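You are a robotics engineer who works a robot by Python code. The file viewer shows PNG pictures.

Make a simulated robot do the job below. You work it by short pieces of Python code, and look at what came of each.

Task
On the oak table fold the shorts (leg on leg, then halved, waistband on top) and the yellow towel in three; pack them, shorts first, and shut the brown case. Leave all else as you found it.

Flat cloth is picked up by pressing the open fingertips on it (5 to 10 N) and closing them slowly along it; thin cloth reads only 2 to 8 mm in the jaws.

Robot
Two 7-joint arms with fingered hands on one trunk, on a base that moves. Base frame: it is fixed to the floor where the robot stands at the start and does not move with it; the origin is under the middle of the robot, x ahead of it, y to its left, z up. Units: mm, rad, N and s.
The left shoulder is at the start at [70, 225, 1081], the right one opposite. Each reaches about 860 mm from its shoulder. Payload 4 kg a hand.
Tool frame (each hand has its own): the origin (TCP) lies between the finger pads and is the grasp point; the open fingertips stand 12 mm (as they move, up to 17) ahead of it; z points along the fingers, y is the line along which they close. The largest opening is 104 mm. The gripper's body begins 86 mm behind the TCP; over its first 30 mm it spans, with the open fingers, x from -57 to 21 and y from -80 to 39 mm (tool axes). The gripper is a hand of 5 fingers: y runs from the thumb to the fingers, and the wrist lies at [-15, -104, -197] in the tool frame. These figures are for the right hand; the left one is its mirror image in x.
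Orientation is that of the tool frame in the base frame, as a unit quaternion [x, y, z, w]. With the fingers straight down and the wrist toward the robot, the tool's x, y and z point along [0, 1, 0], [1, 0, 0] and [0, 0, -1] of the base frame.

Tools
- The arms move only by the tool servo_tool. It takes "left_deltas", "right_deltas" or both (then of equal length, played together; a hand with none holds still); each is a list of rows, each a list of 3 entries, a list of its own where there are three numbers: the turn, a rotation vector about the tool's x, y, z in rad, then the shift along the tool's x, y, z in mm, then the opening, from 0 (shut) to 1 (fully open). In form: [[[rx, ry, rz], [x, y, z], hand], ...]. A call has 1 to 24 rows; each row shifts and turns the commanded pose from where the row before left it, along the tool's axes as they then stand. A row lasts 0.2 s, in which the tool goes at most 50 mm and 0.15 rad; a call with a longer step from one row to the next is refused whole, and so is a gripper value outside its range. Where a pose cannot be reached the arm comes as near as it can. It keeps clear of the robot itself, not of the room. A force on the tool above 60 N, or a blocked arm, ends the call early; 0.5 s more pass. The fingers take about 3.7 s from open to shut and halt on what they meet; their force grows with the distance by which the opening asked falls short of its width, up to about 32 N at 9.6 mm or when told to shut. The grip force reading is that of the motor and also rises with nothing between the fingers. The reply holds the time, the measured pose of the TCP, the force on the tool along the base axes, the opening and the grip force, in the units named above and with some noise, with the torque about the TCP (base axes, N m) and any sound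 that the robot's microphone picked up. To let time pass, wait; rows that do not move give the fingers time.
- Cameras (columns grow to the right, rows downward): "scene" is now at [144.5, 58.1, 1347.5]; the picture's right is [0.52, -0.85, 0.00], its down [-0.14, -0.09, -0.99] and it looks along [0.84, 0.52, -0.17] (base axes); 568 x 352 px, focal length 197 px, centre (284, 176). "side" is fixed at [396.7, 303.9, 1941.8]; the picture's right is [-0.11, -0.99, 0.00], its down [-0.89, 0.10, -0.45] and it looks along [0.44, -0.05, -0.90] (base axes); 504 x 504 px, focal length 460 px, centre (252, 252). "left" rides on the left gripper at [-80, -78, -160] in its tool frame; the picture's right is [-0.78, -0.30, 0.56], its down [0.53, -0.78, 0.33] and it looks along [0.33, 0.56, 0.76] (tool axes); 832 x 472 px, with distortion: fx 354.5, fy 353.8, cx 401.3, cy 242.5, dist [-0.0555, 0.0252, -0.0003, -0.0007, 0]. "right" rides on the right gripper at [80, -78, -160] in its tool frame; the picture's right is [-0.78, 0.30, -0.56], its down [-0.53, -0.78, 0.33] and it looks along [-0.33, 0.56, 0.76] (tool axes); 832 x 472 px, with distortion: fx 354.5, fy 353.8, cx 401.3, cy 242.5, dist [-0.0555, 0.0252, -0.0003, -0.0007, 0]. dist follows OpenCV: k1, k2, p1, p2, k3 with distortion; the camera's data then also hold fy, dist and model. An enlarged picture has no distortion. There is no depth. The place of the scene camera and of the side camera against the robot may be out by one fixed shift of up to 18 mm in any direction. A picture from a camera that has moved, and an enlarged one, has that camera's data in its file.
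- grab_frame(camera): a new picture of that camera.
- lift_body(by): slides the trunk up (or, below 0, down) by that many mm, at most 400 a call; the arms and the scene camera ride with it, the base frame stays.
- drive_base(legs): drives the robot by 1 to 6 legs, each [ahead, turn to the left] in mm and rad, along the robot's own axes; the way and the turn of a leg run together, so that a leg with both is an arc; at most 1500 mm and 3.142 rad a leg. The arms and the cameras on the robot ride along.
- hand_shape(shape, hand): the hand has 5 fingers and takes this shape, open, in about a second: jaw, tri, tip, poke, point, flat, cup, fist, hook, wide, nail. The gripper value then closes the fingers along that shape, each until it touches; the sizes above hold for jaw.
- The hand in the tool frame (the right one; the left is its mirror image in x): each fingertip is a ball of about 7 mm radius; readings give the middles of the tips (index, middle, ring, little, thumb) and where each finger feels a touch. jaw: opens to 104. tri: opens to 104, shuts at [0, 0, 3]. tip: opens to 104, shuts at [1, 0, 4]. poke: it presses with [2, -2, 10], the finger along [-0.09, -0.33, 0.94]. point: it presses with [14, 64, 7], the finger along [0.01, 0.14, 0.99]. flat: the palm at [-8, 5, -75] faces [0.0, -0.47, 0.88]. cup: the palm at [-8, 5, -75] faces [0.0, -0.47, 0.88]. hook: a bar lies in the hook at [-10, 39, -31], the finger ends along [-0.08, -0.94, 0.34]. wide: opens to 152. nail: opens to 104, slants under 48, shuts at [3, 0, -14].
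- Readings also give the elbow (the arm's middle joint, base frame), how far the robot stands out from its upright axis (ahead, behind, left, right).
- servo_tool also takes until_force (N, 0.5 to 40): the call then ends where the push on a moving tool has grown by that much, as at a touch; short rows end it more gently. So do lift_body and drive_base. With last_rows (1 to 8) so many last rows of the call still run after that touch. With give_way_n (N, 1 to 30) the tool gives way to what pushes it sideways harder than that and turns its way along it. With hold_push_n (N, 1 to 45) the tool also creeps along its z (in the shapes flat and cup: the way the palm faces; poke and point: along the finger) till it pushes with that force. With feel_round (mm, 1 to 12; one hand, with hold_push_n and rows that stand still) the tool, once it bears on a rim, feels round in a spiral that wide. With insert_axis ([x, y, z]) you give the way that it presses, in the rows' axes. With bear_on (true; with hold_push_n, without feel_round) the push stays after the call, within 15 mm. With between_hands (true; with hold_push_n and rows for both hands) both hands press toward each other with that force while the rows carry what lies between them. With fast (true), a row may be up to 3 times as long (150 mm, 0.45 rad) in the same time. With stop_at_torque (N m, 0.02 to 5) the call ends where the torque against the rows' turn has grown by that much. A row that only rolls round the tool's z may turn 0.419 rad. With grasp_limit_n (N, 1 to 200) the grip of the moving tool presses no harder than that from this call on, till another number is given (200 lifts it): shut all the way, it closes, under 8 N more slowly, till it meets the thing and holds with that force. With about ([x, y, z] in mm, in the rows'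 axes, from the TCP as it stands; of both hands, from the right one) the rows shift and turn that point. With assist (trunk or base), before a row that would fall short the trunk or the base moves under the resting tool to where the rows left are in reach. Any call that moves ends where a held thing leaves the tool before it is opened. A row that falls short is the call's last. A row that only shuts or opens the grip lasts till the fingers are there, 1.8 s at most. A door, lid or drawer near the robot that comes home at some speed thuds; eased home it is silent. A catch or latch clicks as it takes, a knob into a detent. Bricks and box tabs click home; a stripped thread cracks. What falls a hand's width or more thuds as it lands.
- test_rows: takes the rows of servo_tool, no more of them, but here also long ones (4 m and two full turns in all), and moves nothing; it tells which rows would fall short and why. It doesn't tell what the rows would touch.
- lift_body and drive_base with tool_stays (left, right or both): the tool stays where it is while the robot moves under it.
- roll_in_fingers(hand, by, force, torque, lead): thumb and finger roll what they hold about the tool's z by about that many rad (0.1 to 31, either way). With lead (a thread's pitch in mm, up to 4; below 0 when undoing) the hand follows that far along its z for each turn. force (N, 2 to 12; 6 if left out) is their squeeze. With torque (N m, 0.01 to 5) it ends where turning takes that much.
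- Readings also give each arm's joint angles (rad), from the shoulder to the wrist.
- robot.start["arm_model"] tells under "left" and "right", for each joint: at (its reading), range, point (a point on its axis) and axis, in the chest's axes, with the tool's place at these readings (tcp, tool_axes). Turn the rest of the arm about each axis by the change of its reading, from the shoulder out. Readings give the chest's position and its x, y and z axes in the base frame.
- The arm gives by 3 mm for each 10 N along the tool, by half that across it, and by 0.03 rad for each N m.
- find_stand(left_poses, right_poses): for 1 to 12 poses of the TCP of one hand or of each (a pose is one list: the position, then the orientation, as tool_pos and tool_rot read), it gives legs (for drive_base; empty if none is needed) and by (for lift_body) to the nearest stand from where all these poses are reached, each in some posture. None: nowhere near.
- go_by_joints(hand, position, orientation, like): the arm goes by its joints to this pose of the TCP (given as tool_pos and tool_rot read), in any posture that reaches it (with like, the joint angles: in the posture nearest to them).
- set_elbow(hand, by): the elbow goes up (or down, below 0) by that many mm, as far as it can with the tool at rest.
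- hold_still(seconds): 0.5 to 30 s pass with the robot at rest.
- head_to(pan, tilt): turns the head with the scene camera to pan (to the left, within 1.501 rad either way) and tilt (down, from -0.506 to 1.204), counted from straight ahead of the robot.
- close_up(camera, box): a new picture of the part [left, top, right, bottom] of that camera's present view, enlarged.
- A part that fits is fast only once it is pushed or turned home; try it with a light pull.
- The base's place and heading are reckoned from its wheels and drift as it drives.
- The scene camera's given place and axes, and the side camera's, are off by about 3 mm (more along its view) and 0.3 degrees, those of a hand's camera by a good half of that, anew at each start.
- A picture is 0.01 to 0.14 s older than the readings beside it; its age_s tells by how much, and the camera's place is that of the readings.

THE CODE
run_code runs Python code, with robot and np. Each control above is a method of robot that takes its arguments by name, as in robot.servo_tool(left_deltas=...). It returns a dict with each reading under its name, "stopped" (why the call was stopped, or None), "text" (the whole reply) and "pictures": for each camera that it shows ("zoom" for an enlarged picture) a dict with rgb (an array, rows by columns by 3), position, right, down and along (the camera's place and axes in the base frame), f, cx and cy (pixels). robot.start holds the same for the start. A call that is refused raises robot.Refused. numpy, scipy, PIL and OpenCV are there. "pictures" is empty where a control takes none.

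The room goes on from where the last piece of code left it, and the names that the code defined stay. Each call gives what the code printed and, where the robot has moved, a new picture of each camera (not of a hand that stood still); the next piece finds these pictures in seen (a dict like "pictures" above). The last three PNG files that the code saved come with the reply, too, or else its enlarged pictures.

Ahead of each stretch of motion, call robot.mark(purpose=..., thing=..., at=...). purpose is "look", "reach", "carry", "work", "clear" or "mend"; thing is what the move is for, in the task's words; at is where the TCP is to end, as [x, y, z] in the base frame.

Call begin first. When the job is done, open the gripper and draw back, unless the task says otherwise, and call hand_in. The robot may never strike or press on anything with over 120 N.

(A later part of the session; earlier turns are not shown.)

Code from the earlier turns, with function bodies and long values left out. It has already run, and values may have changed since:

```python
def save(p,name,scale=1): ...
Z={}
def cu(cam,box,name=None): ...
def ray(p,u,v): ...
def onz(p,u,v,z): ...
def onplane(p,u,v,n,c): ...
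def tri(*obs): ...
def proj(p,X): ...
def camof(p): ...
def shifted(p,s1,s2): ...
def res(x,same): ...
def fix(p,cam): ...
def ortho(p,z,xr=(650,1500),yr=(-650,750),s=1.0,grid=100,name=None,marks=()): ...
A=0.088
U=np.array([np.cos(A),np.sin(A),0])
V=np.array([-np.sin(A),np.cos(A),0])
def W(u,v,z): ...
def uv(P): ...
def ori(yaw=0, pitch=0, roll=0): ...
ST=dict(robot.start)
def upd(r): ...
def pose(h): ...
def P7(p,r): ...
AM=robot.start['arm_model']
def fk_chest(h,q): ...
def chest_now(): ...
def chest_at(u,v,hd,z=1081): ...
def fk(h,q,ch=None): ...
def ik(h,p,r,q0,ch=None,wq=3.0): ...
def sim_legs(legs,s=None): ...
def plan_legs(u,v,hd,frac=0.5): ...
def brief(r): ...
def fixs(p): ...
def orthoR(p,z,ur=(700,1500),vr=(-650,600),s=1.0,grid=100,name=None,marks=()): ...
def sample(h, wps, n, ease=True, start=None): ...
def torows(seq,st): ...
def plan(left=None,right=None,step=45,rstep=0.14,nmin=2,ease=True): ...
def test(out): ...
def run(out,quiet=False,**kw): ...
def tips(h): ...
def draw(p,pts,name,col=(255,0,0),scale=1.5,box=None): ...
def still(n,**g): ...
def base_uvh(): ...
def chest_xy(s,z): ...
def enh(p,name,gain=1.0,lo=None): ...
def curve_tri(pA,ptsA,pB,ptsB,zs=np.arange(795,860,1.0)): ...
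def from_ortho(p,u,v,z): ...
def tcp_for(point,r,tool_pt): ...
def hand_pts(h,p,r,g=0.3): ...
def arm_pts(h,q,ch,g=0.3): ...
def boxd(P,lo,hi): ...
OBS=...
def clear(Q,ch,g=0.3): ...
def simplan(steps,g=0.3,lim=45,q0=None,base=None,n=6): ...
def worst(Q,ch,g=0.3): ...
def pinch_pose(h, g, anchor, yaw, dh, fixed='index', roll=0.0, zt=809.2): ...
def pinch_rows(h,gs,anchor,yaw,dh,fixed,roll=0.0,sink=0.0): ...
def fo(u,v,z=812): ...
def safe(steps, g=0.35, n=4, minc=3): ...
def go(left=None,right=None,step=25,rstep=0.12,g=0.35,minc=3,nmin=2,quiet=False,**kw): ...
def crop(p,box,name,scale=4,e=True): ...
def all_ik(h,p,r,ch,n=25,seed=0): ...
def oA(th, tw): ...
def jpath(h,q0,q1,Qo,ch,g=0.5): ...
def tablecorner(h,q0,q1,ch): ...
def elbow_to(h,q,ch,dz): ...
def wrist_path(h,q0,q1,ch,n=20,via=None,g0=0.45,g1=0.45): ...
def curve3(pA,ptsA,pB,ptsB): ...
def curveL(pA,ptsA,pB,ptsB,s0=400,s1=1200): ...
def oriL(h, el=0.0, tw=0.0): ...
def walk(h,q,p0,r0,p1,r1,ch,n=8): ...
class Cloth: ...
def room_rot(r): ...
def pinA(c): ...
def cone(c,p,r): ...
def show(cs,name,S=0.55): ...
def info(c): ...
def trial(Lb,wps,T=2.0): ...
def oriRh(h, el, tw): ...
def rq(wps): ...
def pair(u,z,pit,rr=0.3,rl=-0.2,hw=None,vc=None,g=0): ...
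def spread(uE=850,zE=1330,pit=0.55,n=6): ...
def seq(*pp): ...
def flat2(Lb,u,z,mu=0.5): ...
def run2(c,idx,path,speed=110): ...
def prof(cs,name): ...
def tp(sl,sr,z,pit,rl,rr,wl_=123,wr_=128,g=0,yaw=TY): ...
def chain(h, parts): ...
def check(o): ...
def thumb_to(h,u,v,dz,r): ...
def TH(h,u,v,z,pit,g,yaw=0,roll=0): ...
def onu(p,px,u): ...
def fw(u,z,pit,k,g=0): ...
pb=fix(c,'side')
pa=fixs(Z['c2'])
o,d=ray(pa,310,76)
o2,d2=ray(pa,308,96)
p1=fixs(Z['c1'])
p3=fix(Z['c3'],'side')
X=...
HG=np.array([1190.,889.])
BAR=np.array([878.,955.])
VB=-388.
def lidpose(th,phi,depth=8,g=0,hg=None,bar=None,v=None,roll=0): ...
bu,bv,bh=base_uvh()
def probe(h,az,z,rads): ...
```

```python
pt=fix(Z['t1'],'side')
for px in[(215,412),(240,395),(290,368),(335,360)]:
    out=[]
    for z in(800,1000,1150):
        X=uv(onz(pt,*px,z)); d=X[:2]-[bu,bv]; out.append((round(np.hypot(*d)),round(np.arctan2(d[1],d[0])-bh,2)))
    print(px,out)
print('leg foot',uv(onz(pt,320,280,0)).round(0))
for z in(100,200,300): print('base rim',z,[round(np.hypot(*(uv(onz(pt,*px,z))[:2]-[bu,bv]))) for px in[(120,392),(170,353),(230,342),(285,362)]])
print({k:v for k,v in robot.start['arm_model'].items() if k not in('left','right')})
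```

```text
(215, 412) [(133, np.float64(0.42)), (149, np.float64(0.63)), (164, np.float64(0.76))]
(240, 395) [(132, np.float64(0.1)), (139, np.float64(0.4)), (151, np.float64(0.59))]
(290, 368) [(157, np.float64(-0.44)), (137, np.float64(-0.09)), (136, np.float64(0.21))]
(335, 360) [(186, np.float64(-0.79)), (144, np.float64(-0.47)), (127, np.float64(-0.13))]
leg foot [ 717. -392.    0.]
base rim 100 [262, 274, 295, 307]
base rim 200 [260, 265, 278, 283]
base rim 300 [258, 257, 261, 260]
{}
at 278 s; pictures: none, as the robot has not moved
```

```python
OBS['towel']=([865,-150,800],[1040,152,822])
def body(f,l,z,hd=None,b=None):
    b=b or base_uvh(); hd=b[2] if hd is None else hd
    return W(b[0]+f*np.cos(hd)-l*np.sin(hd),b[1]+f*np.sin(hd)+l*np.cos(hd),z)
HUB=(565,-60)
def phi(th): return 0.85+(1.25-0.85)*min(1,th/1.6)
arc=lambda a,b,n=4,roll=0:[lidpose(t,phi(t),roll=roll) for t in np.radians(np.linspace(a,b,n+1)[1:])]
OB0=dict(OBS); OBS.pop('handle')
for dz in(100,150):
    cz=1247+dz; print('=== chest',cz)
    pre=lidpose(0,phi(0),depth=-70)[0]; pu=uv(pre)
    # body-relative place of the pre-grasp at the hub
    d=pu[:2]-HUB; hd=-0.3; f=d@[np.cos(hd),np.sin(hd)]; l=d@[-np.sin(hd),np.cos(hd)]; print(f,l,pu)
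    steps=[('servo',{'right':[(body(f+100,l+20,pu[2]+60-dz),ori(bh+0.3,0.7,0),0.4)],'left':[(body(420,230,1080-dz),ori(bh,0.2,0),0.4)]}),('lift',dz,''),('drive',[0,-0.42],''),('drive',[238,0],''),
      ('servo',{'right':[lidpose(0,phi(0),depth=-50),lidpose(0,phi(0))]}),('servo',{'right':arc(0,30)}),('servo',{'right':arc(30,65)}),('drive',[0,0.85],'right'),('servo',{'right':arc(65,90)}),('servo',{'right':arc(90,100,2)}),('servo',{'right':arc(100,105,1,-0.25)})]
    _=simplan(steps,g=0.2,n=4)
```

```text
=== chest 1347
345.70024955322714 -236.39690661858594 [ 825.4 -388.  1001.2]
servo base [ 337.3   10.2 1247.3] 0.122 near: {'l:wall': -14, 'r:case': 25, 'l:switch': 21}
    left tcp [726. 290. 980.] elb [ 397.  516. 1063.] wr [ 590.  289. 1151.] err 7.8 q [ 0.17  0.98 -0.47  2.51  0.32 -1.43  0.98]
    right tcp [ 806. -150.  961.] elb [ 367. -420. 1006.] wr [ 623. -249. 1045.] err 0.0 q [-0.44  0.68 -0.05  2.36  0.12 -0.45  0.47]
lift base [ 337.3   10.2 1347.3] 0.122 near: {'l:wall': -14, 'l:switch': 4}
    left tcp [ 731.  291. 1078.] elb [ 397.  516. 1163.] wr [ 590.  289. 1251.] err 0 q [ 0.17  0.98 -0.47  2.51  0.32 -1.43  0.98]
    right tcp [ 806. -150. 1061.] elb [ 367. -420. 1106.] wr [ 623. -249. 1145.] err 0 q [-0.44  0.68 -0.05  2.36  0.12 -0.45  0.47]
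drive base [ 337.3   10.2 1347.3] -0.298 near: {'l:wall': -5, 'l:switch': -23}
    left tcp [ 812.  106. 1078.] elb [ 598.  447. 1163.] wr [ 682.  162. 1251.] err 0 q [ 0.17  0.98 -0.47  2.51  0.32 -1.43  0.98]
    right tcp [ 700. -328. 1061.] elb [ 189. -395. 1106.] wr [ 493. -343. 1145.] err 0 q [-0.44  0.68 -0.05  2.36  0.12 -0.45  0.47]
drive base [ 564.8  -59.7 1347.3] -0.298 near: {}
    left tcp [1039.   36. 1078.] elb [ 825.  378. 1163.] wr [ 909.   92. 1251.] err 0 q [ 0.17  0.98 -0.47  2.51  0.32 -1.43  0.98]
    right tcp [ 927. -397. 1061.] elb [ 417. -464. 1106.] wr [ 720. -413. 1145.] err 0 q [-0.44  0.68 -0.05  2.36  0.12 -0.45  0.47]
servo base [ 564.8  -59.7 1347.3] -0.298 near: {'r:case': 5}
    left tcp [1039.   36. 1078.] elb [ 825.  378. 1163.] wr [ 909.   92. 1251.] err 0 q [ 0.17  0.98 -0.47  2.51  0.32 -1.43  0.98]
    right tcp [ 884. -388.  950.] elb [ 371. -379. 1093.] wr [ 667. -403. 1001.] err 0.0 q [-0.63  0.43 -0.06  2.01 -0.04  0.17  0.35]
servo base [ 564.8  -59.7 1347.3] -0.298 near: {'r:case': 15}
    left tcp [1039.   36. 1078.] elb [ 825.  378. 1163.] wr [ 909.   92. 1251.] err 0 q [ 0.17  0.98 -0.47  2.51  0.32 -1.43  0.98]
    right tcp [ 956. -388. 1095.] elb [ 512. -511. 1103.] wr [ 776. -403. 1226.] err 0.0 q [-0.03  0.75 -0.2   2.41  0.36 -1.01  0.47]
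servo base [ 564.8  -59.7 1347.3] -0.298 near: {}
    left tcp [1039.   36. 1078.] elb [ 825.  378. 1163.] wr [ 909.   92. 1251.] err 0 q [ 0.17  0.98 -0.47  2.51  0.32 -1.43  0.98]
    right tcp [1118. -388. 1192.] elb [ 787. -487. 1194.] wr [1014. -403. 1389.] err 0.0 q [ 1.    0.4  -0.53  1.65  0.68 -1.68  0.32]
drive base [ 564.8  -59.7 1347.3] 0.552 near: {'l:switch': 36}
    left tcp [ 806.  360. 1078.] elb [ 408.  424. 1163.] wr [ 678.  299. 1251.] err 0 q [ 0.17  0.98 -0.47  2.51  0.32 -1.43  0.98]
    right tcp [1118. -388. 1192.] elb [ 856. -428. 1122.] wr [1014. -403. 1389.] err 0.1 q [-0.1   0.77  1.11  2.18  0.81 -2.01  0.14]
servo base [ 564.8  -59.7 1347.3] 0.552 near: {}
    left tcp [ 806.  360. 1078.] elb [ 408.  424. 1163.] wr [ 678.  299. 1251.] err 0 q [ 0.17  0.98 -0.47  2.51  0.32 -1.43  0.98]
    right tcp [1253. -388. 1193.] elb [ 956. -449. 1254.] wr [1218. -403. 1414.] err 0.0 q [ 0.39  1.22  0.29  1.4   0.97 -1.84  0.21]
servo base [ 564.8  -59.7 1347.3] 0.552 near: {}
    left tcp [ 806.  360. 1078.] elb [ 408.  424. 1163.] wr [ 678.  299. 1251.] err 0 q [ 0.17  0.98 -0.47  2.51  0.32 -1.43  0.98]
    right tcp [1305. -388. 1178.] elb [1020. -382. 1284.] wr [1307. -403. 1401.] err 0.0 q [ 1.05  1.07 -0.21  0.86  0.74 -1.86 -0.03]
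servo base [ 564.8  -59.7 1347.3] 0.552 near: {'r:back': 43}
    left tcp [ 806.  360. 1078.] elb [ 408.  424. 1163.] wr [ 678.  299. 1251.] err 0 q [ 0.17  0.98 -0.47  2.51  0.32 -1.43  0.98]
    right tcp [1330. -390. 1167.] elb [1050. -331. 1312.] wr [1350. -356. 1387.] err 0.0 q [ 1.31  0.93 -0.46  0.57  0.5  -1.77 -0.23]
=== chest 1397
345.70024955322714 -236.39690661858594 [ 825.4 -388.  1001.2]
servo base [ 337.3   10.2 1247.3] 0.122 near: {'l:wall': -11, 'r:case': 13, 'l:switch': 37}
    left tcp [726. 290. 930.] elb [ 375.  513. 1058.] wr [ 584.  287. 1102.] err 0.1 q [ 0.06  0.99 -0.54  2.45  0.15 -1.29  1.03]
    right tcp [ 806. -150.  911.] elb [ 356. -406.  997.] wr [ 623. -249.  995.] err 0.0 q [-0.46  0.62 -0.11  2.23  0.02 -0.31  0.48]
lift base [ 337.3   10.2 1397.3] 0.122 near: {'l:wall': -11, 'r:case': 42, 'l:switch': 21}
    left tcp [ 726.  290. 1080.] elb [ 375.  513. 1208.] wr [ 584.  287. 1252.] err 0 q [ 0.06  0.99 -0.54  2.45  0.15 -1.29  1.03]
    right tcp [ 806. -150. 1061.] elb [ 356. -406. 1147.] wr [ 623. -249. 1145.] err 0 q [-0.46  0.62 -0.11  2.23  0.02 -0.31  0.48]
drive base [ 337.3   10.2 1397.3] -0.298 near: {'l:wall': -5, 'l:switch': -15}
    left tcp [ 806.  107. 1080.] elb [ 577.  454. 1208.] wr [ 675.  163. 1252.] err 0 q [ 0.06  0.99 -0.54  2.45  0.15 -1.29  1.03]
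    right tcp [ 700. -328. 1061.] elb [ 184. -378. 1147.] wr [ 493. -343. 1145.] err 0 q [-0.46  0.62 -0.11  2.23  0.02 -0.31  0.48]
drive base [ 564.8  -59.7 1397.3] -0.298 near: {'l:rail': 44}
    left tcp [1034.   37. 1080.] elb [ 804.  384. 1208.] wr [ 903.   93. 1252.] err 0 q [ 0.06  0.99 -0.54  2.45  0.15 -1.29  1.03]
    right tcp [ 927. -397. 1061.] elb [ 412. -447. 1147.] wr [ 720. -413. 1145.] err 0 q [-0.46  0.62 -0.11  2.23  0.02 -0.31  0.48]
servo base [ 564.8  -59.7 1397.3] -0.298 near: {'l:rail': 44, 'r:case': 5}
    left tcp [1034.   37. 1080.] elb [ 804.  384. 1208.] wr [ 903.   93. 1252.] err 0 q [ 0.06  0.99 -0.54  2.45  0.15 -1.29  1.03]
    right tcp [ 884. -388.  950.] elb [ 386. -366. 1129.] wr [ 667. -403. 1001.] err 0.0 q [-0.58  0.38 -0.09  1.83 -0.1   0.31  0.36]
servo base [ 564.8  -59.7 1397.3] -0.298 near: {'l:rail': 44, 'r:case': 15}
    left tcp [1034.   37. 1080.] elb [ 804.  384. 1208.] wr [ 903.   93. 1252.] err 0 q [ 0.06  0.99 -0.54  2.45  0.15 -1.29  1.03]
    right tcp [ 956. -388. 1095.] elb [ 490. -498. 1147.] wr [ 776. -403. 1226.] err 0.0 q [-0.13  0.73 -0.24  2.32  0.26 -0.85  0.47]
servo base [ 564.8  -59.7 1397.3] -0.298 near: {'l:rail': 44}
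    left tcp [1034.   37. 1080.] elb [ 804.  384. 1208.] wr [ 903.   93. 1252.] err 0 q [ 0.06  0.99 -0.54  2.45  0.15 -1.29  1.03]
    right tcp [1118. -388. 1192.] elb [ 768. -484. 1217.] wr [1014. -403. 1389.] err 0.0 q [ 0.89  0.41 -0.54  1.66  0.63 -1.59  0.3 ]
drive base [ 564.8  -59.7 1397.3] 0.552 near: {'l:switch': 43}
    left tcp [ 802.  356. 1080.] elb [ 390.  413. 1208.] wr [ 673.  295. 1252.] err 0 q [ 0.06  0.99 -0.54  2.45  0.15 -1.29  1.03]
    right tcp [1118. -388. 1192.] elb [ 821. -414. 1146.] wr [1014. -403. 1389.] err 0.1 q [-0.18  0.64  1.09  2.19  0.75 -1.87  0.08]
servo base [ 564.8  -59.7 1397.3] 0.552 near: {}
    left tcp [ 802.  356. 1080.] elb [ 390.  413. 1208.] wr [ 673.  295. 1252.] err 0 q [ 0.06  0.99 -0.54  2.45  0.15 -1.29  1.03]
    right tcp [1253. -388. 1193.] elb [ 950. -432. 1260.] wr [1218. -403. 1414.] err 0.0 q [ 0.31  1.08  0.4   1.42  0.83 -1.82  0.14]
servo base [ 564.8  -59.7 1397.3] 0.552 near: {}
    left tcp [ 802.  356. 1080.] elb [ 390.  413. 1208.] wr [ 673.  295. 1252.] err 0 q [ 0.06  0.99 -0.54  2.45  0.15 -1.29  1.03]
    right tcp [1305. -388. 1178.] elb [1014. -378. 1303.] wr [1307. -403. 1401.] err 0.0 q [ 0.88  1.02 -0.05  0.88  0.68 -1.79 -0.04]
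servo base [ 564.8  -59.7 1397.3] 0.552 near: {'r:back': 43}
    left tcp [ 802.  356. 1080.] elb [ 390.  413. 1208.] wr [ 673.  295. 1252.] err 0 q [ 0.06  0.99 -0.54  2.45  0.15 -1.29  1.03]
    right tcp [1330. -390. 1167.] elb [1046. -329. 1332.] wr [1350. -356. 1387.] err 0.0 q [ 1.16  0.91 -0.32  0.59  0.45 -1.71 -0.23]
at 278 s; pictures: none, as the robot has not moved
```

```python
legs=[[40,-0.46],[202,0.0]]
s=sim_legs(legs); print(uv([s[0],s[1],0]),s[2]-A)
steps=[('lift',150,'left'),('drive',legs[0],'both'),('drive',legs[1],'both'),
 ('servo',{'right':[(W(900,-300,1045),ori(0,0.55,0),0.4),lidpose(0,phi(0),depth=-60,g=0.4)]}),('servo',{'right':[lidpose(0,phi(0))]}),('servo',{'right':arc(0,65)}),('drive',[0,0.88],'both'),('servo',{'right':arc(65,100)})]
_=simplan(steps,g=0.3,n=4,lim=80)
```

```text
[567.3 -61.1   0. ] -0.33799999999999997
lift base [ 337.3   10.2 1397.3] 0.122 near: {'r:case': 45, 'l:shorts': 69, 'l:towel': 68, 'arms': 53}
    left tcp [1023.  130.  905.] elb [ 608.  268. 1160.] wr [ 881.  146. 1078.] err 0.0 q [ 0.73  0.04 -0.88  0.82  0.01 -0.64  0.79]
    right tcp [1037. -123. 1055.] elb [ 628. -268. 1137.] wr [ 895. -137. 1228.] err 0 q [ 0.56  0.29 -0.38  1.5   0.07 -1.17  0.5 ]
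drive base [ 376.7    5.9 1397.3] -0.338 near: {'l:shorts': 69, 'l:towel': 68}
    left tcp [1023.  130.  905.] elb [ 654.  348. 1139.] wr [ 881.  146. 1078.] err 0.0 q [ 0.23  0.65 -0.57  1.54 -0.06 -0.89  1.09]
    right tcp [1037. -123. 1055.] elb [ 608. -241. 1170.] wr [ 895. -137. 1228.] err 0.0 q [ 0.74 -0.17 -0.67  1.13  0.01 -1.03  0.42]
drive base [ 567.3  -61.1 1397.3] -0.338 near: {'l:shorts': 69, 'l:towel': 68}
    left tcp [1023.  130.  905.] elb [ 714.  384. 1188.] wr [ 881.  146. 1078.] err 0.0 q [-0.44  0.85 -0.4   2.06 -0.38 -0.93  1.42]
    right tcp [1037. -123. 1055.] elb [ 672. -301. 1087.] wr [ 895. -137. 1228.] err 0.0 q [ 0.3  -0.05 -0.89  1.88 -0.25 -1.39  0.56]
servo base [ 567.3  -61.1 1397.3] -0.338 near: {'r:case': 50, 'l:shorts': 69, 'l:towel': 68}
    left tcp [1023.  130.  905.] elb [ 714.  384. 1188.] wr [ 881.  146. 1078.] err 0 q [-0.44  0.85 -0.4   2.06 -0.38 -0.93  1.42]
    right tcp [ 833. -388.  995.] elb [ 335. -328. 1156.] wr [ 616. -403. 1046.] err 0.1 q [-0.76  0.32  0.06  2.03 -0.57  0.33  0.8 ]
servo base [ 567.3  -61.1 1397.3] -0.338 near: {'r:case': 1, 'l:shorts': 69, 'l:towel': 68}
    left tcp [1023.  130.  905.] elb [ 714.  384. 1188.] wr [ 881.  146. 1078.] err 0 q [-0.44  0.85 -0.4   2.06 -0.38 -0.93  1.42]
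    right tcp [ 884. -388.  950.] elb [ 388. -328. 1116.] wr [ 667. -403. 1001.] err 0.0 q [-0.55  0.27 -0.02  1.82 -0.59  0.34  0.77]
servo base [ 567.3  -61.1 1397.3] -0.338 near: {'r:case': 24, 'l:shorts': 69, 'l:towel': 68}
    left tcp [1023.  130.  905.] elb [ 714.  384. 1188.] wr [ 881.  146. 1078.] err 0 q [-0.44  0.85 -0.4   2.06 -0.38 -0.93  1.42]
    right tcp [1118. -388. 1192.] elb [ 760. -509. 1244.] wr [1014. -403. 1389.] err 0.0 q [ 0.99  0.46 -0.72  1.63  0.74 -1.5   0.39]
drive base [ 567.3  -61.1 1397.3] 0.542 near: {'l:shorts': 69, 'l:towel': 68}
    left tcp [1023.  130.  905.] elb [ 600.  276. 1098.] wr [ 881.  146. 1078.] err 0.0 q [ 0.39  0.2  -1.05  1.53 -0.03 -0.83  0.64]
    right tcp [1118. -388. 1192.] elb [ 803. -445. 1165.] wr [1014. -403. 1389.] err 0.1 q [-0.32  0.7   1.09  2.19  0.83 -1.78  0.19]
servo base [ 567.3  -61.1 1397.3] 0.542 near: {'r:back': 77, 'l:shorts': 69, 'l:towel': 68}
    left tcp [1023.  130.  905.] elb [ 600.  276. 1098.] wr [ 881.  146. 1078.] err 0 q [ 0.39  0.2  -1.05  1.53 -0.03 -0.83  0.64]
    right tcp [1305. -388. 1178.] elb [1010. -392. 1310.] wr [1307. -403. 1401.] err 0.0 q [ 0.89  1.07 -0.18  0.9   0.8  -1.76  0.01]
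at 278 s; pictures: none, as the robot has not moved
```

```python
robot.mark(purpose='reach',thing='lid handle of the brown case',at=[float(x) for x in lidpose(0,phi(0))[0]])
r=robot.lift_body(by=150,tool_stays='left'); upd(r); brief(r)
if not r.get('stopped'):
    r=robot.drive_base(legs=legs,tool_stays='both'); upd(r); brief(r)
print(base_uvh())
```

```text
t 281.1 stopped None | base [335.1, 39.8, 0.21] chest z 1397.4 | sounds []
  left uvz [1022.   128.8  904.2] F [1.8, -0.1, 0.8] w 35.4 gf 0.2 elbow [ 607.8  266.6 1161. ] q [0.735, 0.042, -0.892, 0.817, 0.007, -0.642, 0.803] []
  right uvz [1037.1 -123.2 1053.4] F [-1.3, 1.2, 0.7] w 35.2 gf 0.0 elbow [ 628.5 -272.3 1138. ] q [0.562, 0.298, -0.393, 1.497, 0.075, -1.162, 0.51] []
t 289.6 stopped None | base [576.3, -15.9, -0.254] chest z 1397.7 | sounds []
  left uvz [1022.4  125.9  904.4] F [2.4, -0.9, 0.7] w 35.4 gf 0.0 elbow [ 724.5  383.8 1192.9] q [-0.412, 0.887, -0.456, 2.059, -0.398, -0.956, 1.478] []
  right uvz [1037.5 -126.5 1053.8] F [0.7, 1.3, 1.4] w 35.2 gf 0.1 elbow [ 673.5 -308.4 1088. ] q [0.304, -0.044, -0.892, 1.883, -0.244, -1.396, 0.574] []
(np.float64(572.7), np.float64(-66.5), -0.34199999999999997)
at 290 s; pictures: scene, right, left, side
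```

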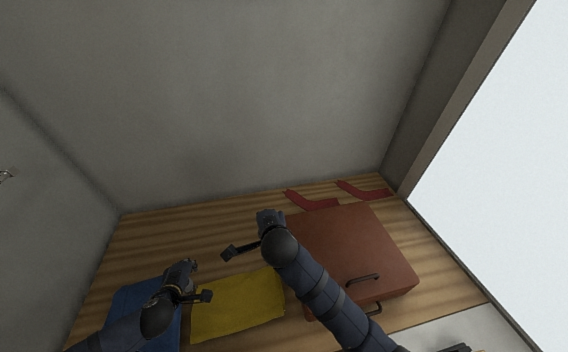

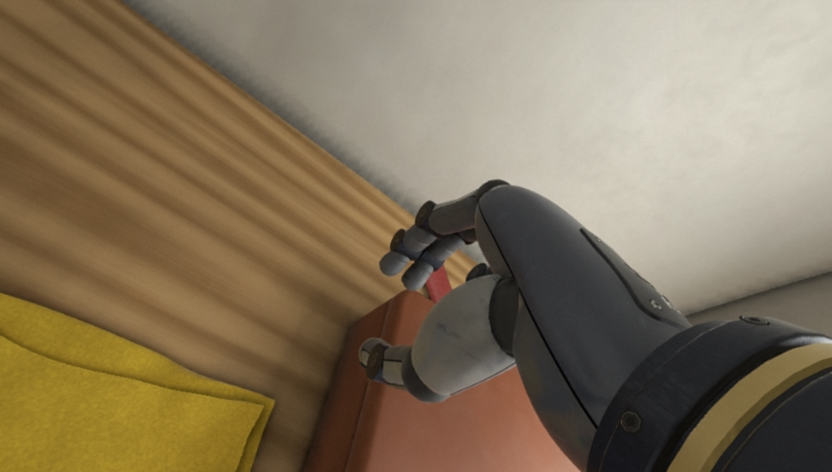

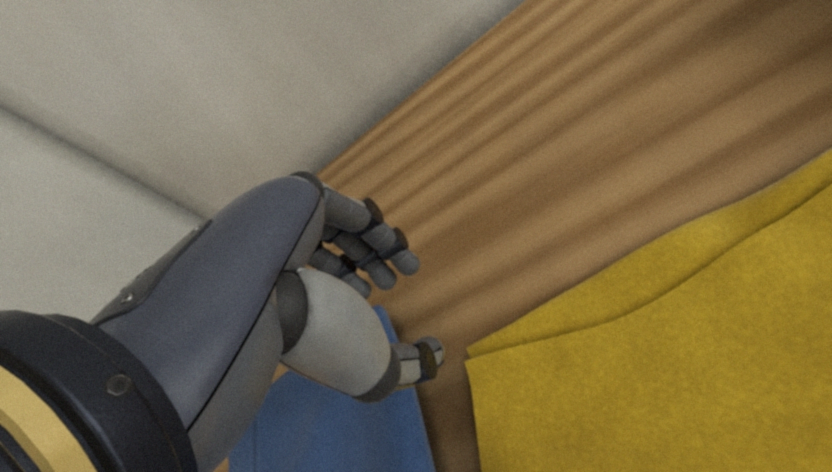

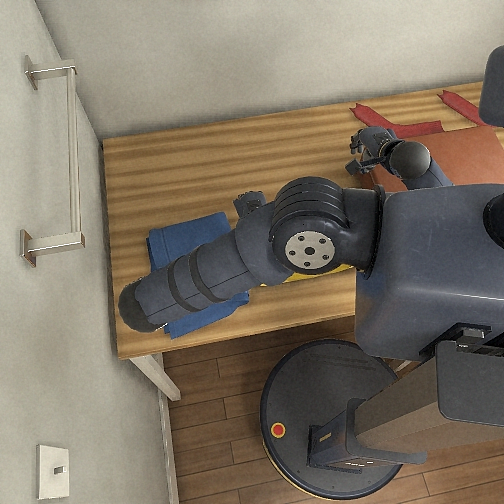

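```python
robot.mark(purpose='reach',thing='lid handle of the brown case',at=[float(x) for x in lidpose(0,phi(0),depth=-55)[0]])
r=robot.head_to(pan=0.0,tilt=1.1); upd(r)
r=go(right=[(W(900,-300,1045),ori(0,0.55,0),0.38),lidpose(0,phi(0),depth=-55,g=0.4,v=-391)],step=35,g=0.4)
if r: cu('right',[250,200,600,470],'c5'); cu('scene',[280,150,460,290],'c2')
```

```text
servo base [ 572.5  -66.4 1397.7] -0.34 near: {'r:case': 43}
    left tcp [1028.  122.  905.] elb [ 731.  381. 1193.] wr [ 886.  138. 1077.] err 0 q [-0.41  0.89 -0.46  2.06 -0.4  -0.96  1.48]
    right tcp [ 837. -391.  991.] elb [ 341. -324. 1154.] wr [ 620. -406. 1043.] err 0.1 q [-0.75  0.29  0.06  2.02 -0.62  0.35  0.84]
t 294.7 stopped None | base [576.1, -15.8, -0.252] chest z 1398.4 | sounds []
  left uvz [1022.2  125.8  904.7] F [-0.2, 0.4, 0.5] w 35.4 gf 0.2 elbow [ 724.5  383.8 1192.9] q [-0.41, 0.885, -0.457, 2.056, -0.4, -0.955, 1.478] []
  right uvz [ 836.5 -391.7  991.1] F [1.0, 0.6, 2.6] w 39.8 gf 0.0 elbow [ 358.9 -267.6 1138. ] q [-0.716, 0.096, 0.199, 2.018, -1.073, 0.499, 1.201] []
   ["right joints allow a turn about the tool's z of: [0.873, -3.491]"]
at 295 s; pictures: scene, right, side, c5.png, c2.png
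```

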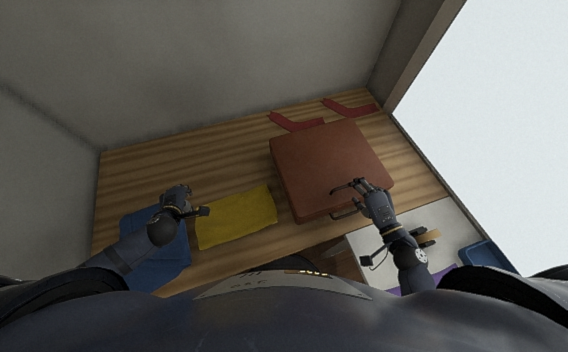

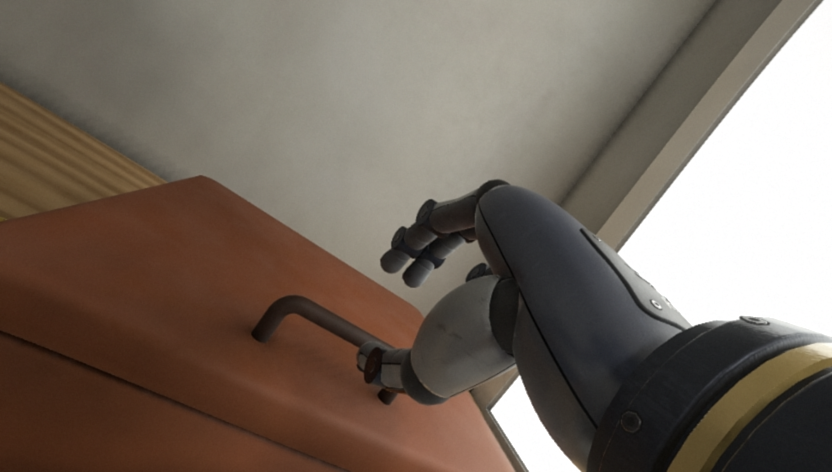

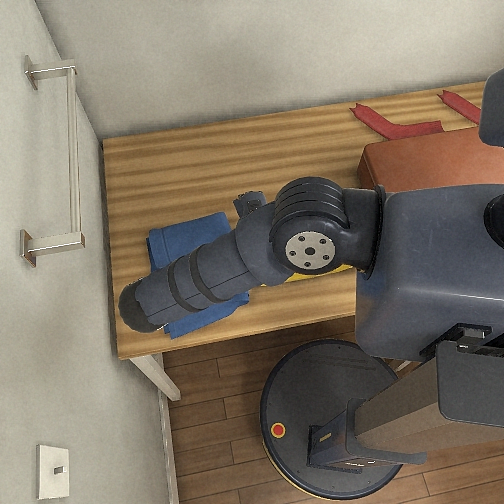

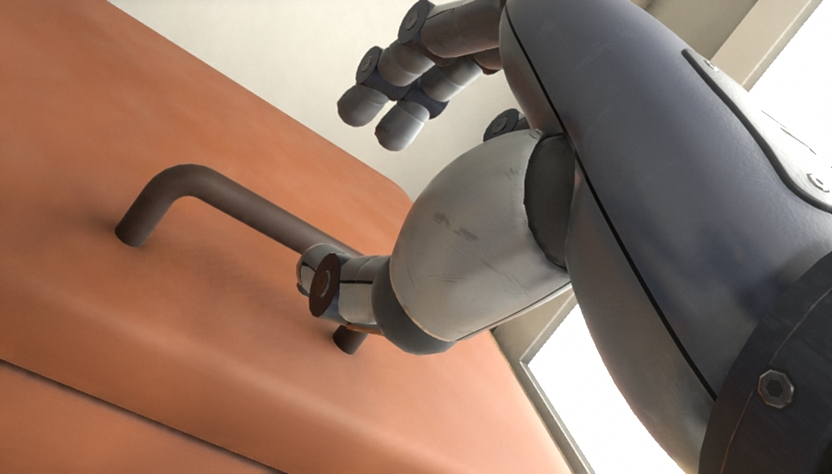

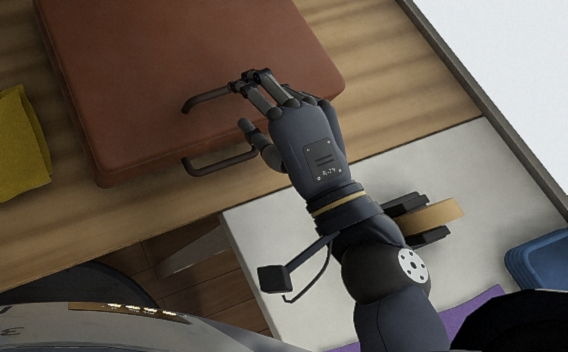

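```python
pc=Z['c5']; pa=fixs(Z['c2']); pa0=Z['c2']
for nm,pp in(('shifted',pa),('raw',pa0)):
    for n2,a_,b_ in[('footL',(185,110),(130,236)),('bend',(194,101),(186,180))]:
        X,e=tri((pp,*a_),(pc,*b_)); print(nm,n2,uv(X),e)
    print(nm,'thumb',uv(tips('right')[4]),proj(pp,tips('right')[4])[0],'seen (244,124)')
for u in(874,878,882):
    print(u,[onu(pc,px,u).tolist() for px in[(130,236),(348,343),(215,190),(300,238)]])
print('seam',[onu(pc,px,842).tolist() for px in[(10,365),(250,467)]])
```

```text
shifted footL [ 880.  -349.3  917.5] [0.0, 0.0]
shifted bend [ 878.9 -354.4  947.7] [0.6, 0.6]
shifted thumb [ 819.6 -391.9  968. ] [244.649 126.646] seen (244,124)
raw footL [ 875.  -348.1  920.2] [0.3, 0.3]
raw bend [ 874.1 -353.5  949.7] [0.6, 0.6]
raw thumb [ 819.6 -391.9  968. ] [242.201 123.312] seen (244,124)
874 [[874.0, -348.3, 920.9], [874.0, -448.2, 920.9], [874.0, -363.8, 951.5], [874.0, -402.3, 951.0]]
878 [[878.0, -348.9, 918.6], [878.0, -450.8, 918.6], [878.0, -364.8, 949.8], [878.0, -404.0, 949.3]]
882 [[882.0, -349.6, 916.4], [882.0, -453.4, 916.4], [882.0, -365.7, 948.1], [882.0, -405.7, 947.6]]
seam [[842.0, -335.7, 883.5], [842.0, -426.6, 879.8]]
at 295 s; pictures: none, as the robot has not moved
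```

```python
BAR=np.array([876.,950.5]); HG=np.array([1188.,885.]); VB=-399.
def phi(th): return 0.78+(1.2-0.78)*min(1,th/1.6)
g1=lidpose(0,phi(0),depth=-20,g=0.28); g2=lidpose(0,phi(0),depth=6,g=0.23)
o={'right':chain('right',[([g1,g2],6,True)])}
robot.mark(purpose='reach',thing='lid handle of the brown case',at=[float(x) for x in g2[0]])
if check(o):
    r=run(o,quiet=True)
    F0=np.array(ST['right_contact_force']); print(F0)
    r=run(still(3,right=0.0),grasp_limit_n=16)
    print(ST['right_fingertips'],ST.get('right_touch')); cu('right',[280,200,560,420],'c5')
```

```text
right 6 max step 14.0 0.024
True
[0.4 0.8 2.6]
t 298.3 stopped None | base [576.2, -15.8, -0.252] chest z 1397.4 | sounds []
  left uvz [1022.8  126.   904.4] F [0.4, 0.3, 1.1] w 35.4 gf 0.1 elbow [ 725.5  383.7 1193. ] q [-0.412, 0.887, -0.456, 2.059, -0.398, -0.958, 1.477] []
  right uvz [ 881.5 -398.8  945.7] F [2.5, 2.6, 3.6] w 3.2 gf 16.3 elbow [ 392.  -312.7 1113. ] q [-0.559, 0.201, 0.059, 1.854, -1.023, 0.353, 1.168] [('right_touch', [[8.3, 4.6, -5.6], [-7.7, 2.8, -3.2], None, None, [1.0, -5.0, -5.8]])]
   ["right joints allow a turn about the tool's z of: [0.873, -3.84]"]
[[8.7, 4.5, 2.6], [-9.1, 4.3, 2.1], [-23.9, -7.1, -62.8], [-36.6, -7.7, -68.7], [-0.2, -6.8, 1.5]] [[8.3, 4.6, -5.6], [-7.7, 2.8, -3.2], None, None, [1.0, -5.0, -5.8]]
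at 298 s; pictures: scene, right, side, c5.png
```

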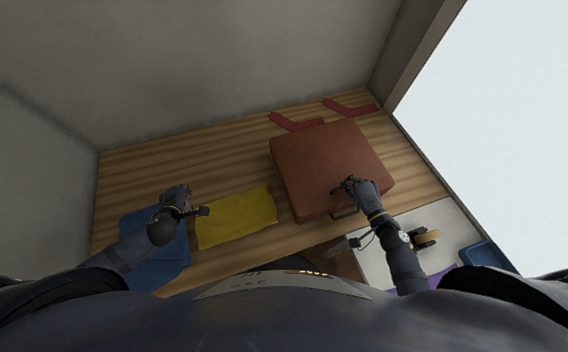

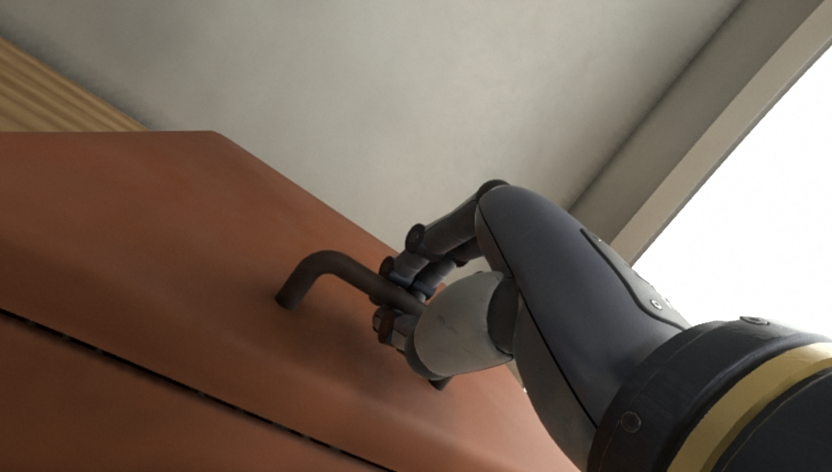

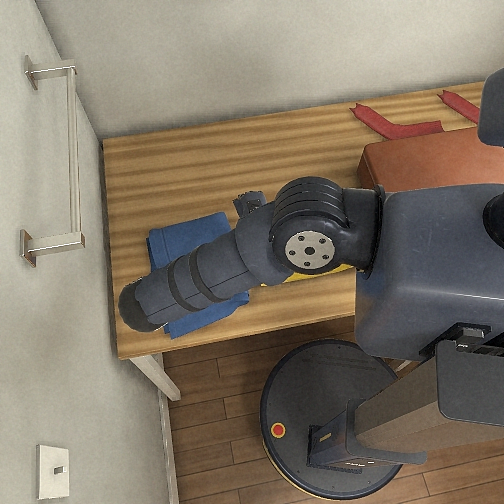

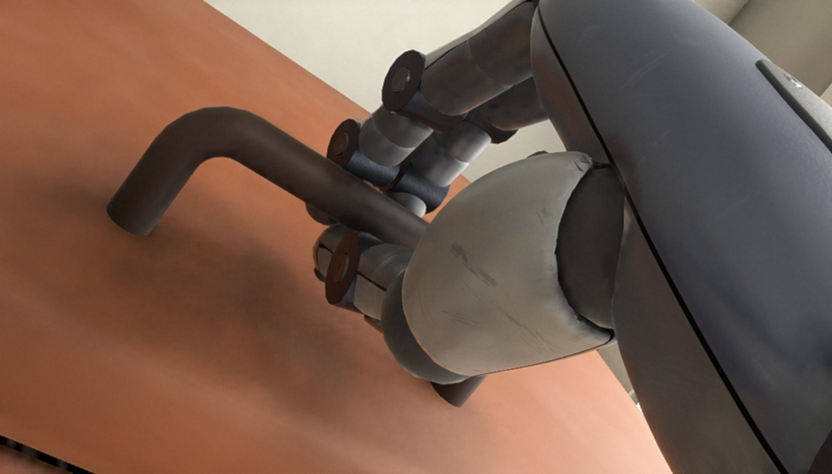

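```python
def lidrows(a,b,n,ease=True,roll=lambda t:0,g=0):
    t=np.arange(1,n+1)/n
    if ease:
        aa=min(0.3,2.0/n); vv=1/(1-aa); t=np.where(t<aa,vv*t*t/(2*aa),np.where(t>1-aa,1-vv*(1-t)**2/(2*aa),vv*(t-aa/2)))
    th=np.radians(a+(b-a)*t)
    return {'right':torows([lidpose(x,phi(x),depth=7,g=g,roll=roll(x)) for x in th],pose('right'))}
o=lidrows(0,15,9)
robot.mark(purpose='work',thing='lid of the brown case',at=[float(x) for x in lidpose(np.radians(15),phi(0.26))[0]])
if check(o):
    r=run(o,until_force=18)
    print(np.array(ST['right_contact_force'])-F0,ST['right_wrist_torque'],ST['right_fingertips'])
```

```text
right 9 max step 11.8 0.028
True
t 302.3 stopped None | base [576.1, -15.8, -0.252] chest z 1397.3 | sounds []
  left uvz [1022.6  125.9  904.4] F [1.4, -0.4, 0.0] w 35.4 gf 0.0 elbow [ 725.5  383.7 1193. ] q [-0.412, 0.887, -0.456, 2.059, -0.398, -0.958, 1.477] []
  right uvz [ 907.2 -399.1 1022.7] F [1.7, 2.0, -1.7] w 1.6 gf 16.1 elbow [ 438.1 -541.6 1207. ] q [-0.269, 0.977, -0.529, 2.194, -0.621, -0.482, 1.351] [('right_touch', [[10.0, 5.0, -5.5], [-7.8, 2.1, -2.4], None, None, [-0.6, -4.9, -5.6]])]
   ["right joints allow a turn about the tool's z of: [2.094, -4.887]"]
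[ 1.3  1.2 -4.3] [-0.32, 0.12, -0.34] [[8.6, 4.7, 4.0], [-9.3, 2.5, 2.5], [-24.6, -3.2, -65.6], [-37.0, -5.7, -70.2], [-1.5, -7.7, 1.4]]
at 302 s; pictures: scene, right, side
```

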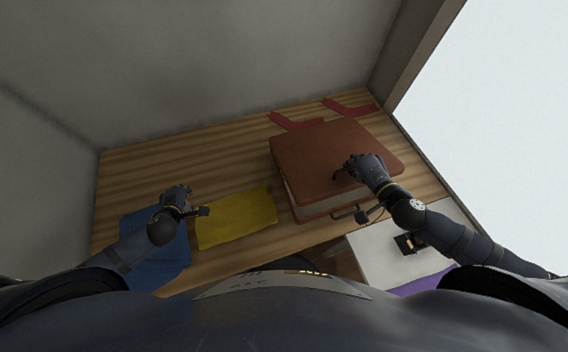

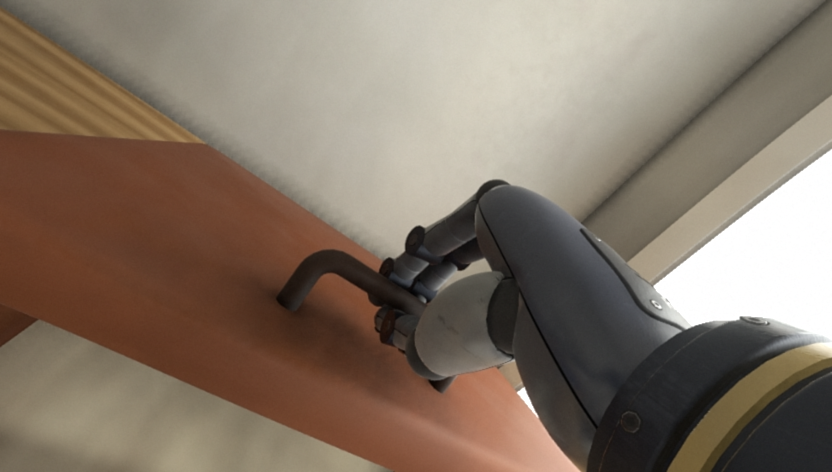

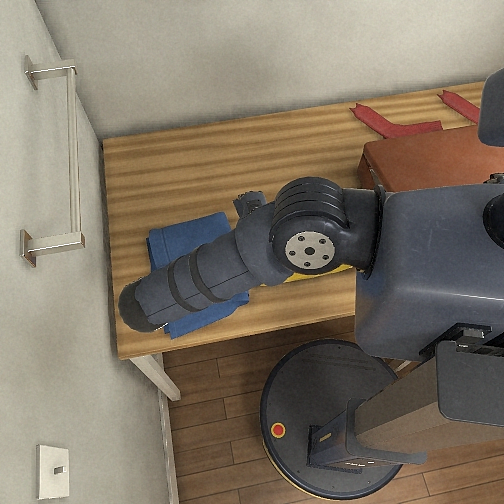

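```python
o=lidrows(15,45,11)
robot.mark(purpose='work',thing='lid of the brown case',at=[float(x) for x in lidpose(np.radians(45),phi(0.78))[0]])
def frt(thd):
    F=np.array(ST['right_contact_force'])-F0; a=np.radians(thd+11.9); Fu=F@U
    print('tangential',round(Fu*np.sin(a)+F[2]*np.cos(a),1),'radial out',round(-Fu*np.cos(a)+F[2]*np.sin(a),1),'lateral',round(F@V,1),ST['right_wrist_torque'],ST.get('right_touch'))
if check(o):
    r=run(o); frt(45)
```

```text
right 11 max step 18.3 0.043
True
t 304.9 stopped None | base [576.1, -15.8, -0.252] chest z 1397.8 | sounds []
  left uvz [1023.1  125.5  904.2] F [1.0, -0.6, 0.5] w 35.4 gf 0.0 elbow [ 724.5  383.8 1193. ] q [-0.41, 0.887, -0.456, 2.058, -0.398, -0.956, 1.478] []
  right uvz [1015.8 -399.3 1145. ] F [1.3, 0.3, -5.3] w 1.8 gf 15.8 elbow [ 624.9 -586.2 1247. ] q [0.742, 0.899, -0.852, 2.138, 0.635, -1.161, 0.717] [('right_touch', [[9.0, 6.0, -6.4], None, None, None, [-1.7, -3.2, -5.6]])]
   ["right joints allow a turn about the tool's z of: [1.047, -3.665]"]
tangential -3.6 radial out -7.1 lateral -0.6 [-0.31, -0.05, -0.27] [[9.0, 6.0, -6.4], None, None, None, [-1.7, -3.2, -5.6]]
at 305 s; pictures: scene, right, side
```

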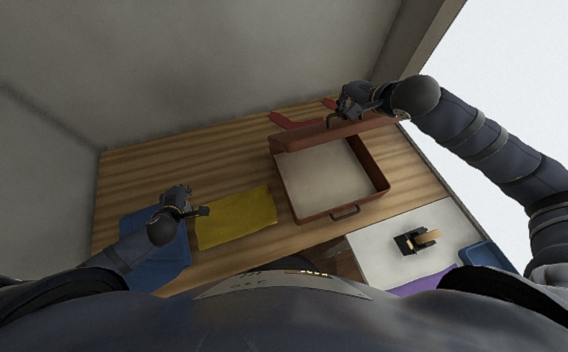

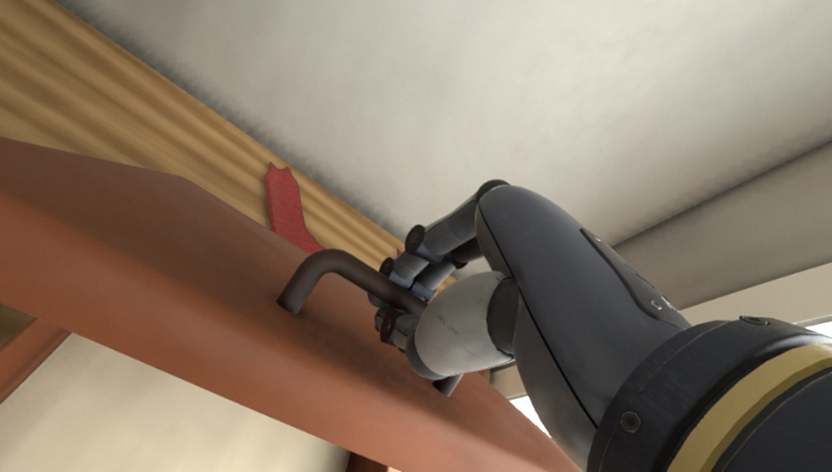

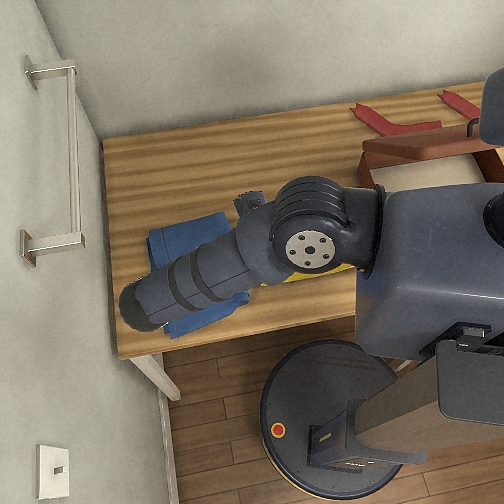

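```python
HG=np.array([1185.,883.])
OBS.pop('case',None); OBS['casebody']=([840,-596,800],[1190,-210,886])
o=lidrows(45,66,8)
robot.mark(purpose='work',thing='lid of the brown case',at=[float(x) for x in lidpose(np.radians(66),phi(1.15))[0]])
if check(o):
    r=run(o); frt(66)
    _=simplan([('drive',[0,0.9],'both'),('servo',{'right':arc(66,100)})],g=0.1,n=4,lim=80)
    cu('scene',[255,110,420,240],'c2')
```

```text
right 8 max step 19.0 0.045
True
t 306.9 stopped None | base [576.1, -15.8, -0.252] chest z 1397.8 | sounds []
  left uvz [1022.9  125.5  904.3] F [1.8, -1.1, 1.3] w 35.4 gf 0.0 elbow [ 724.5  383.8 1193. ] q [-0.41, 0.887, -0.456, 2.058, -0.398, -0.956, 1.478] []
  right uvz [1120.  -398.5 1186. ] F [0.6, 0.8, -4.9] w 1.8 gf 16.0 elbow [ 764.2 -532.2 1282. ] q [1.124, 0.527, -0.915, 1.562, 0.894, -1.44, 0.45] [('right_touch', [[9.2, 5.0, -6.8], None, None, None, [-2.6, -4.8, -4.1]])]
   ["right joints allow a turn about the tool's z of: [2.269, -1.745]"]
tangential -1.4 radial out -7.4 lateral -0.0 [-0.39, 0.02, -0.23] [[9.2, 5.0, -6.8], None, None, None, [-2.6, -4.8, -4.1]]
drive base [ 572.5  -66.4 1397.8] 0.56 near: {'l:shorts': 71, 'l:towel': 70}
    left tcp [1028.  122.  905.] elb [ 607.  273. 1102.] wr [ 886.  138. 1077.] err 0.0 q [ 0.41  0.19 -1.1   1.51 -0.04 -0.82  0.68]
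    right tcp [1122. -402. 1186.] elb [ 770. -530. 1511.] wr [1032. -416. 1391.] err 0.1 q [ 0.95  2.23 -1.32  2.14  1.35 -0.68  0.73]
servo base [ 572.5  -66.4 1397.8] 0.56 near: {'r:back': 79, 'l:shorts': 71, 'l:towel': 70}
    left tcp [1028.  122.  905.] elb [ 607.  273. 1102.] wr [ 886.  138. 1077.] err 0 q [ 0.41  0.19 -1.1   1.51 -0.04 -0.82  0.68]
    right tcp [1301. -399. 1169.] elb [1005. -428. 1362.] wr [1314. -414. 1392.] err 0.0 q [ 1.12  1.28 -0.89  0.89  1.3  -1.58  0.11]
at 307 s; pictures: scene, right, side, c2.png
```

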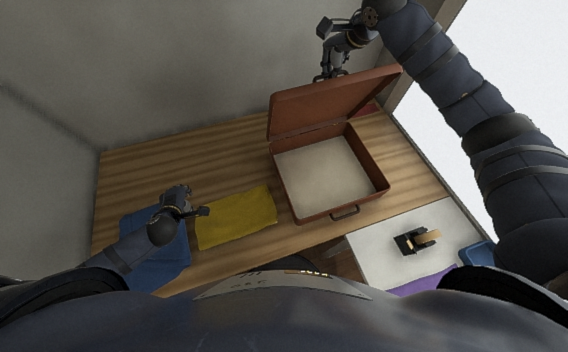

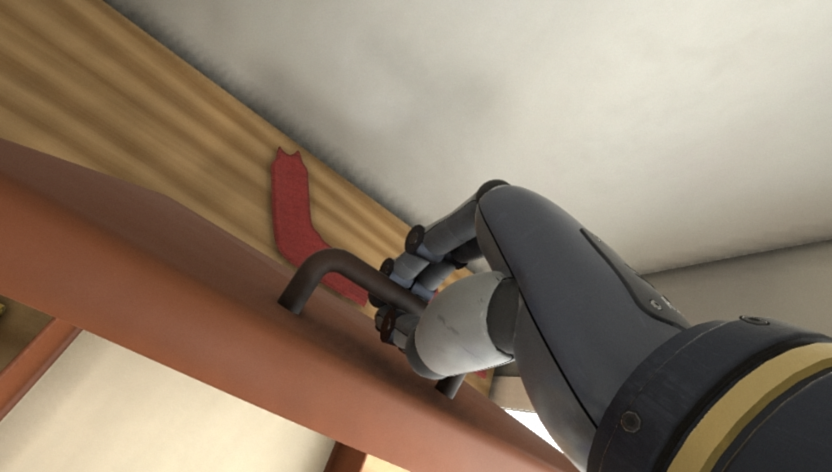

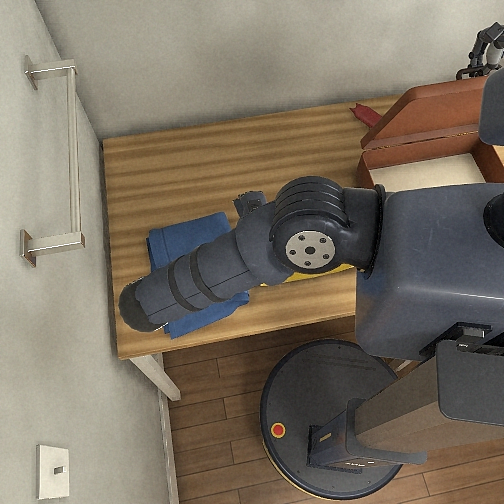

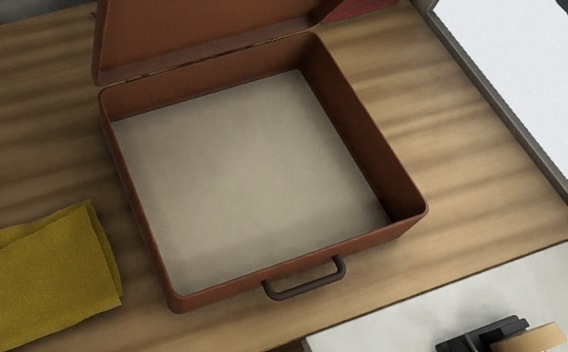

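```python
pa=fixs(Z['c2'])
orthoR(pa,884,(800,1240),(-640,-160),1.8,50,'o1.png')
print('floor corners',[uv(onz(pa,*px,806)).round(0).tolist() for px in[(113,122),(298,69),(390,222)]])
robot.mark(purpose='work',thing='lid of the brown case',at=[float(x) for x in pose('right')[0]])
r=robot.drive_base(legs=[[0,0.9]],tool_stays='both'); upd(r); brief(r); frt(66); print(base_uvh())
```

```text
floor corners [[1169.0, -231.0, 806.0], [1166.0, -575.0, 806.0], [857.0, -573.0, 806.0]]
t 314.9 stopped None | base [570.6, -12.8, 0.659] chest z 1397.6 | sounds []
  left uvz [1021.9  128.9  904.2] F [-0.1, 2.5, 1.0] w 35.4 gf 0.1 elbow [ 599.7  277.4 1102. ] q [0.419, 0.194, -1.108, 1.515, -0.042, -0.82, 0.691] []
  right uvz [1122.7 -394.8 1185.5] F [-0.3, 3.0, -7.0] w 1.6 gf 16.4 elbow [ 785.7 -504.  1555. ] q [0.698, 2.278, -1.225, 2.135, 1.391, -0.515, 0.784] [('right_touch', [[8.9, 5.6, -7.0], None, None, None, [-1.2, -2.4, -3.7]])]
tangential -2.5 radial out -9.3 lateral 2.3 [-0.26, 0.03, -0.08] [[8.9, 5.6, -7.0], None, None, None, [-1.2, -2.4, -3.7]]
(np.float64(567.3), np.float64(-62.9), 0.5710000000000001)
at 315 s; pictures: scene, right, left, side, o1.png
```

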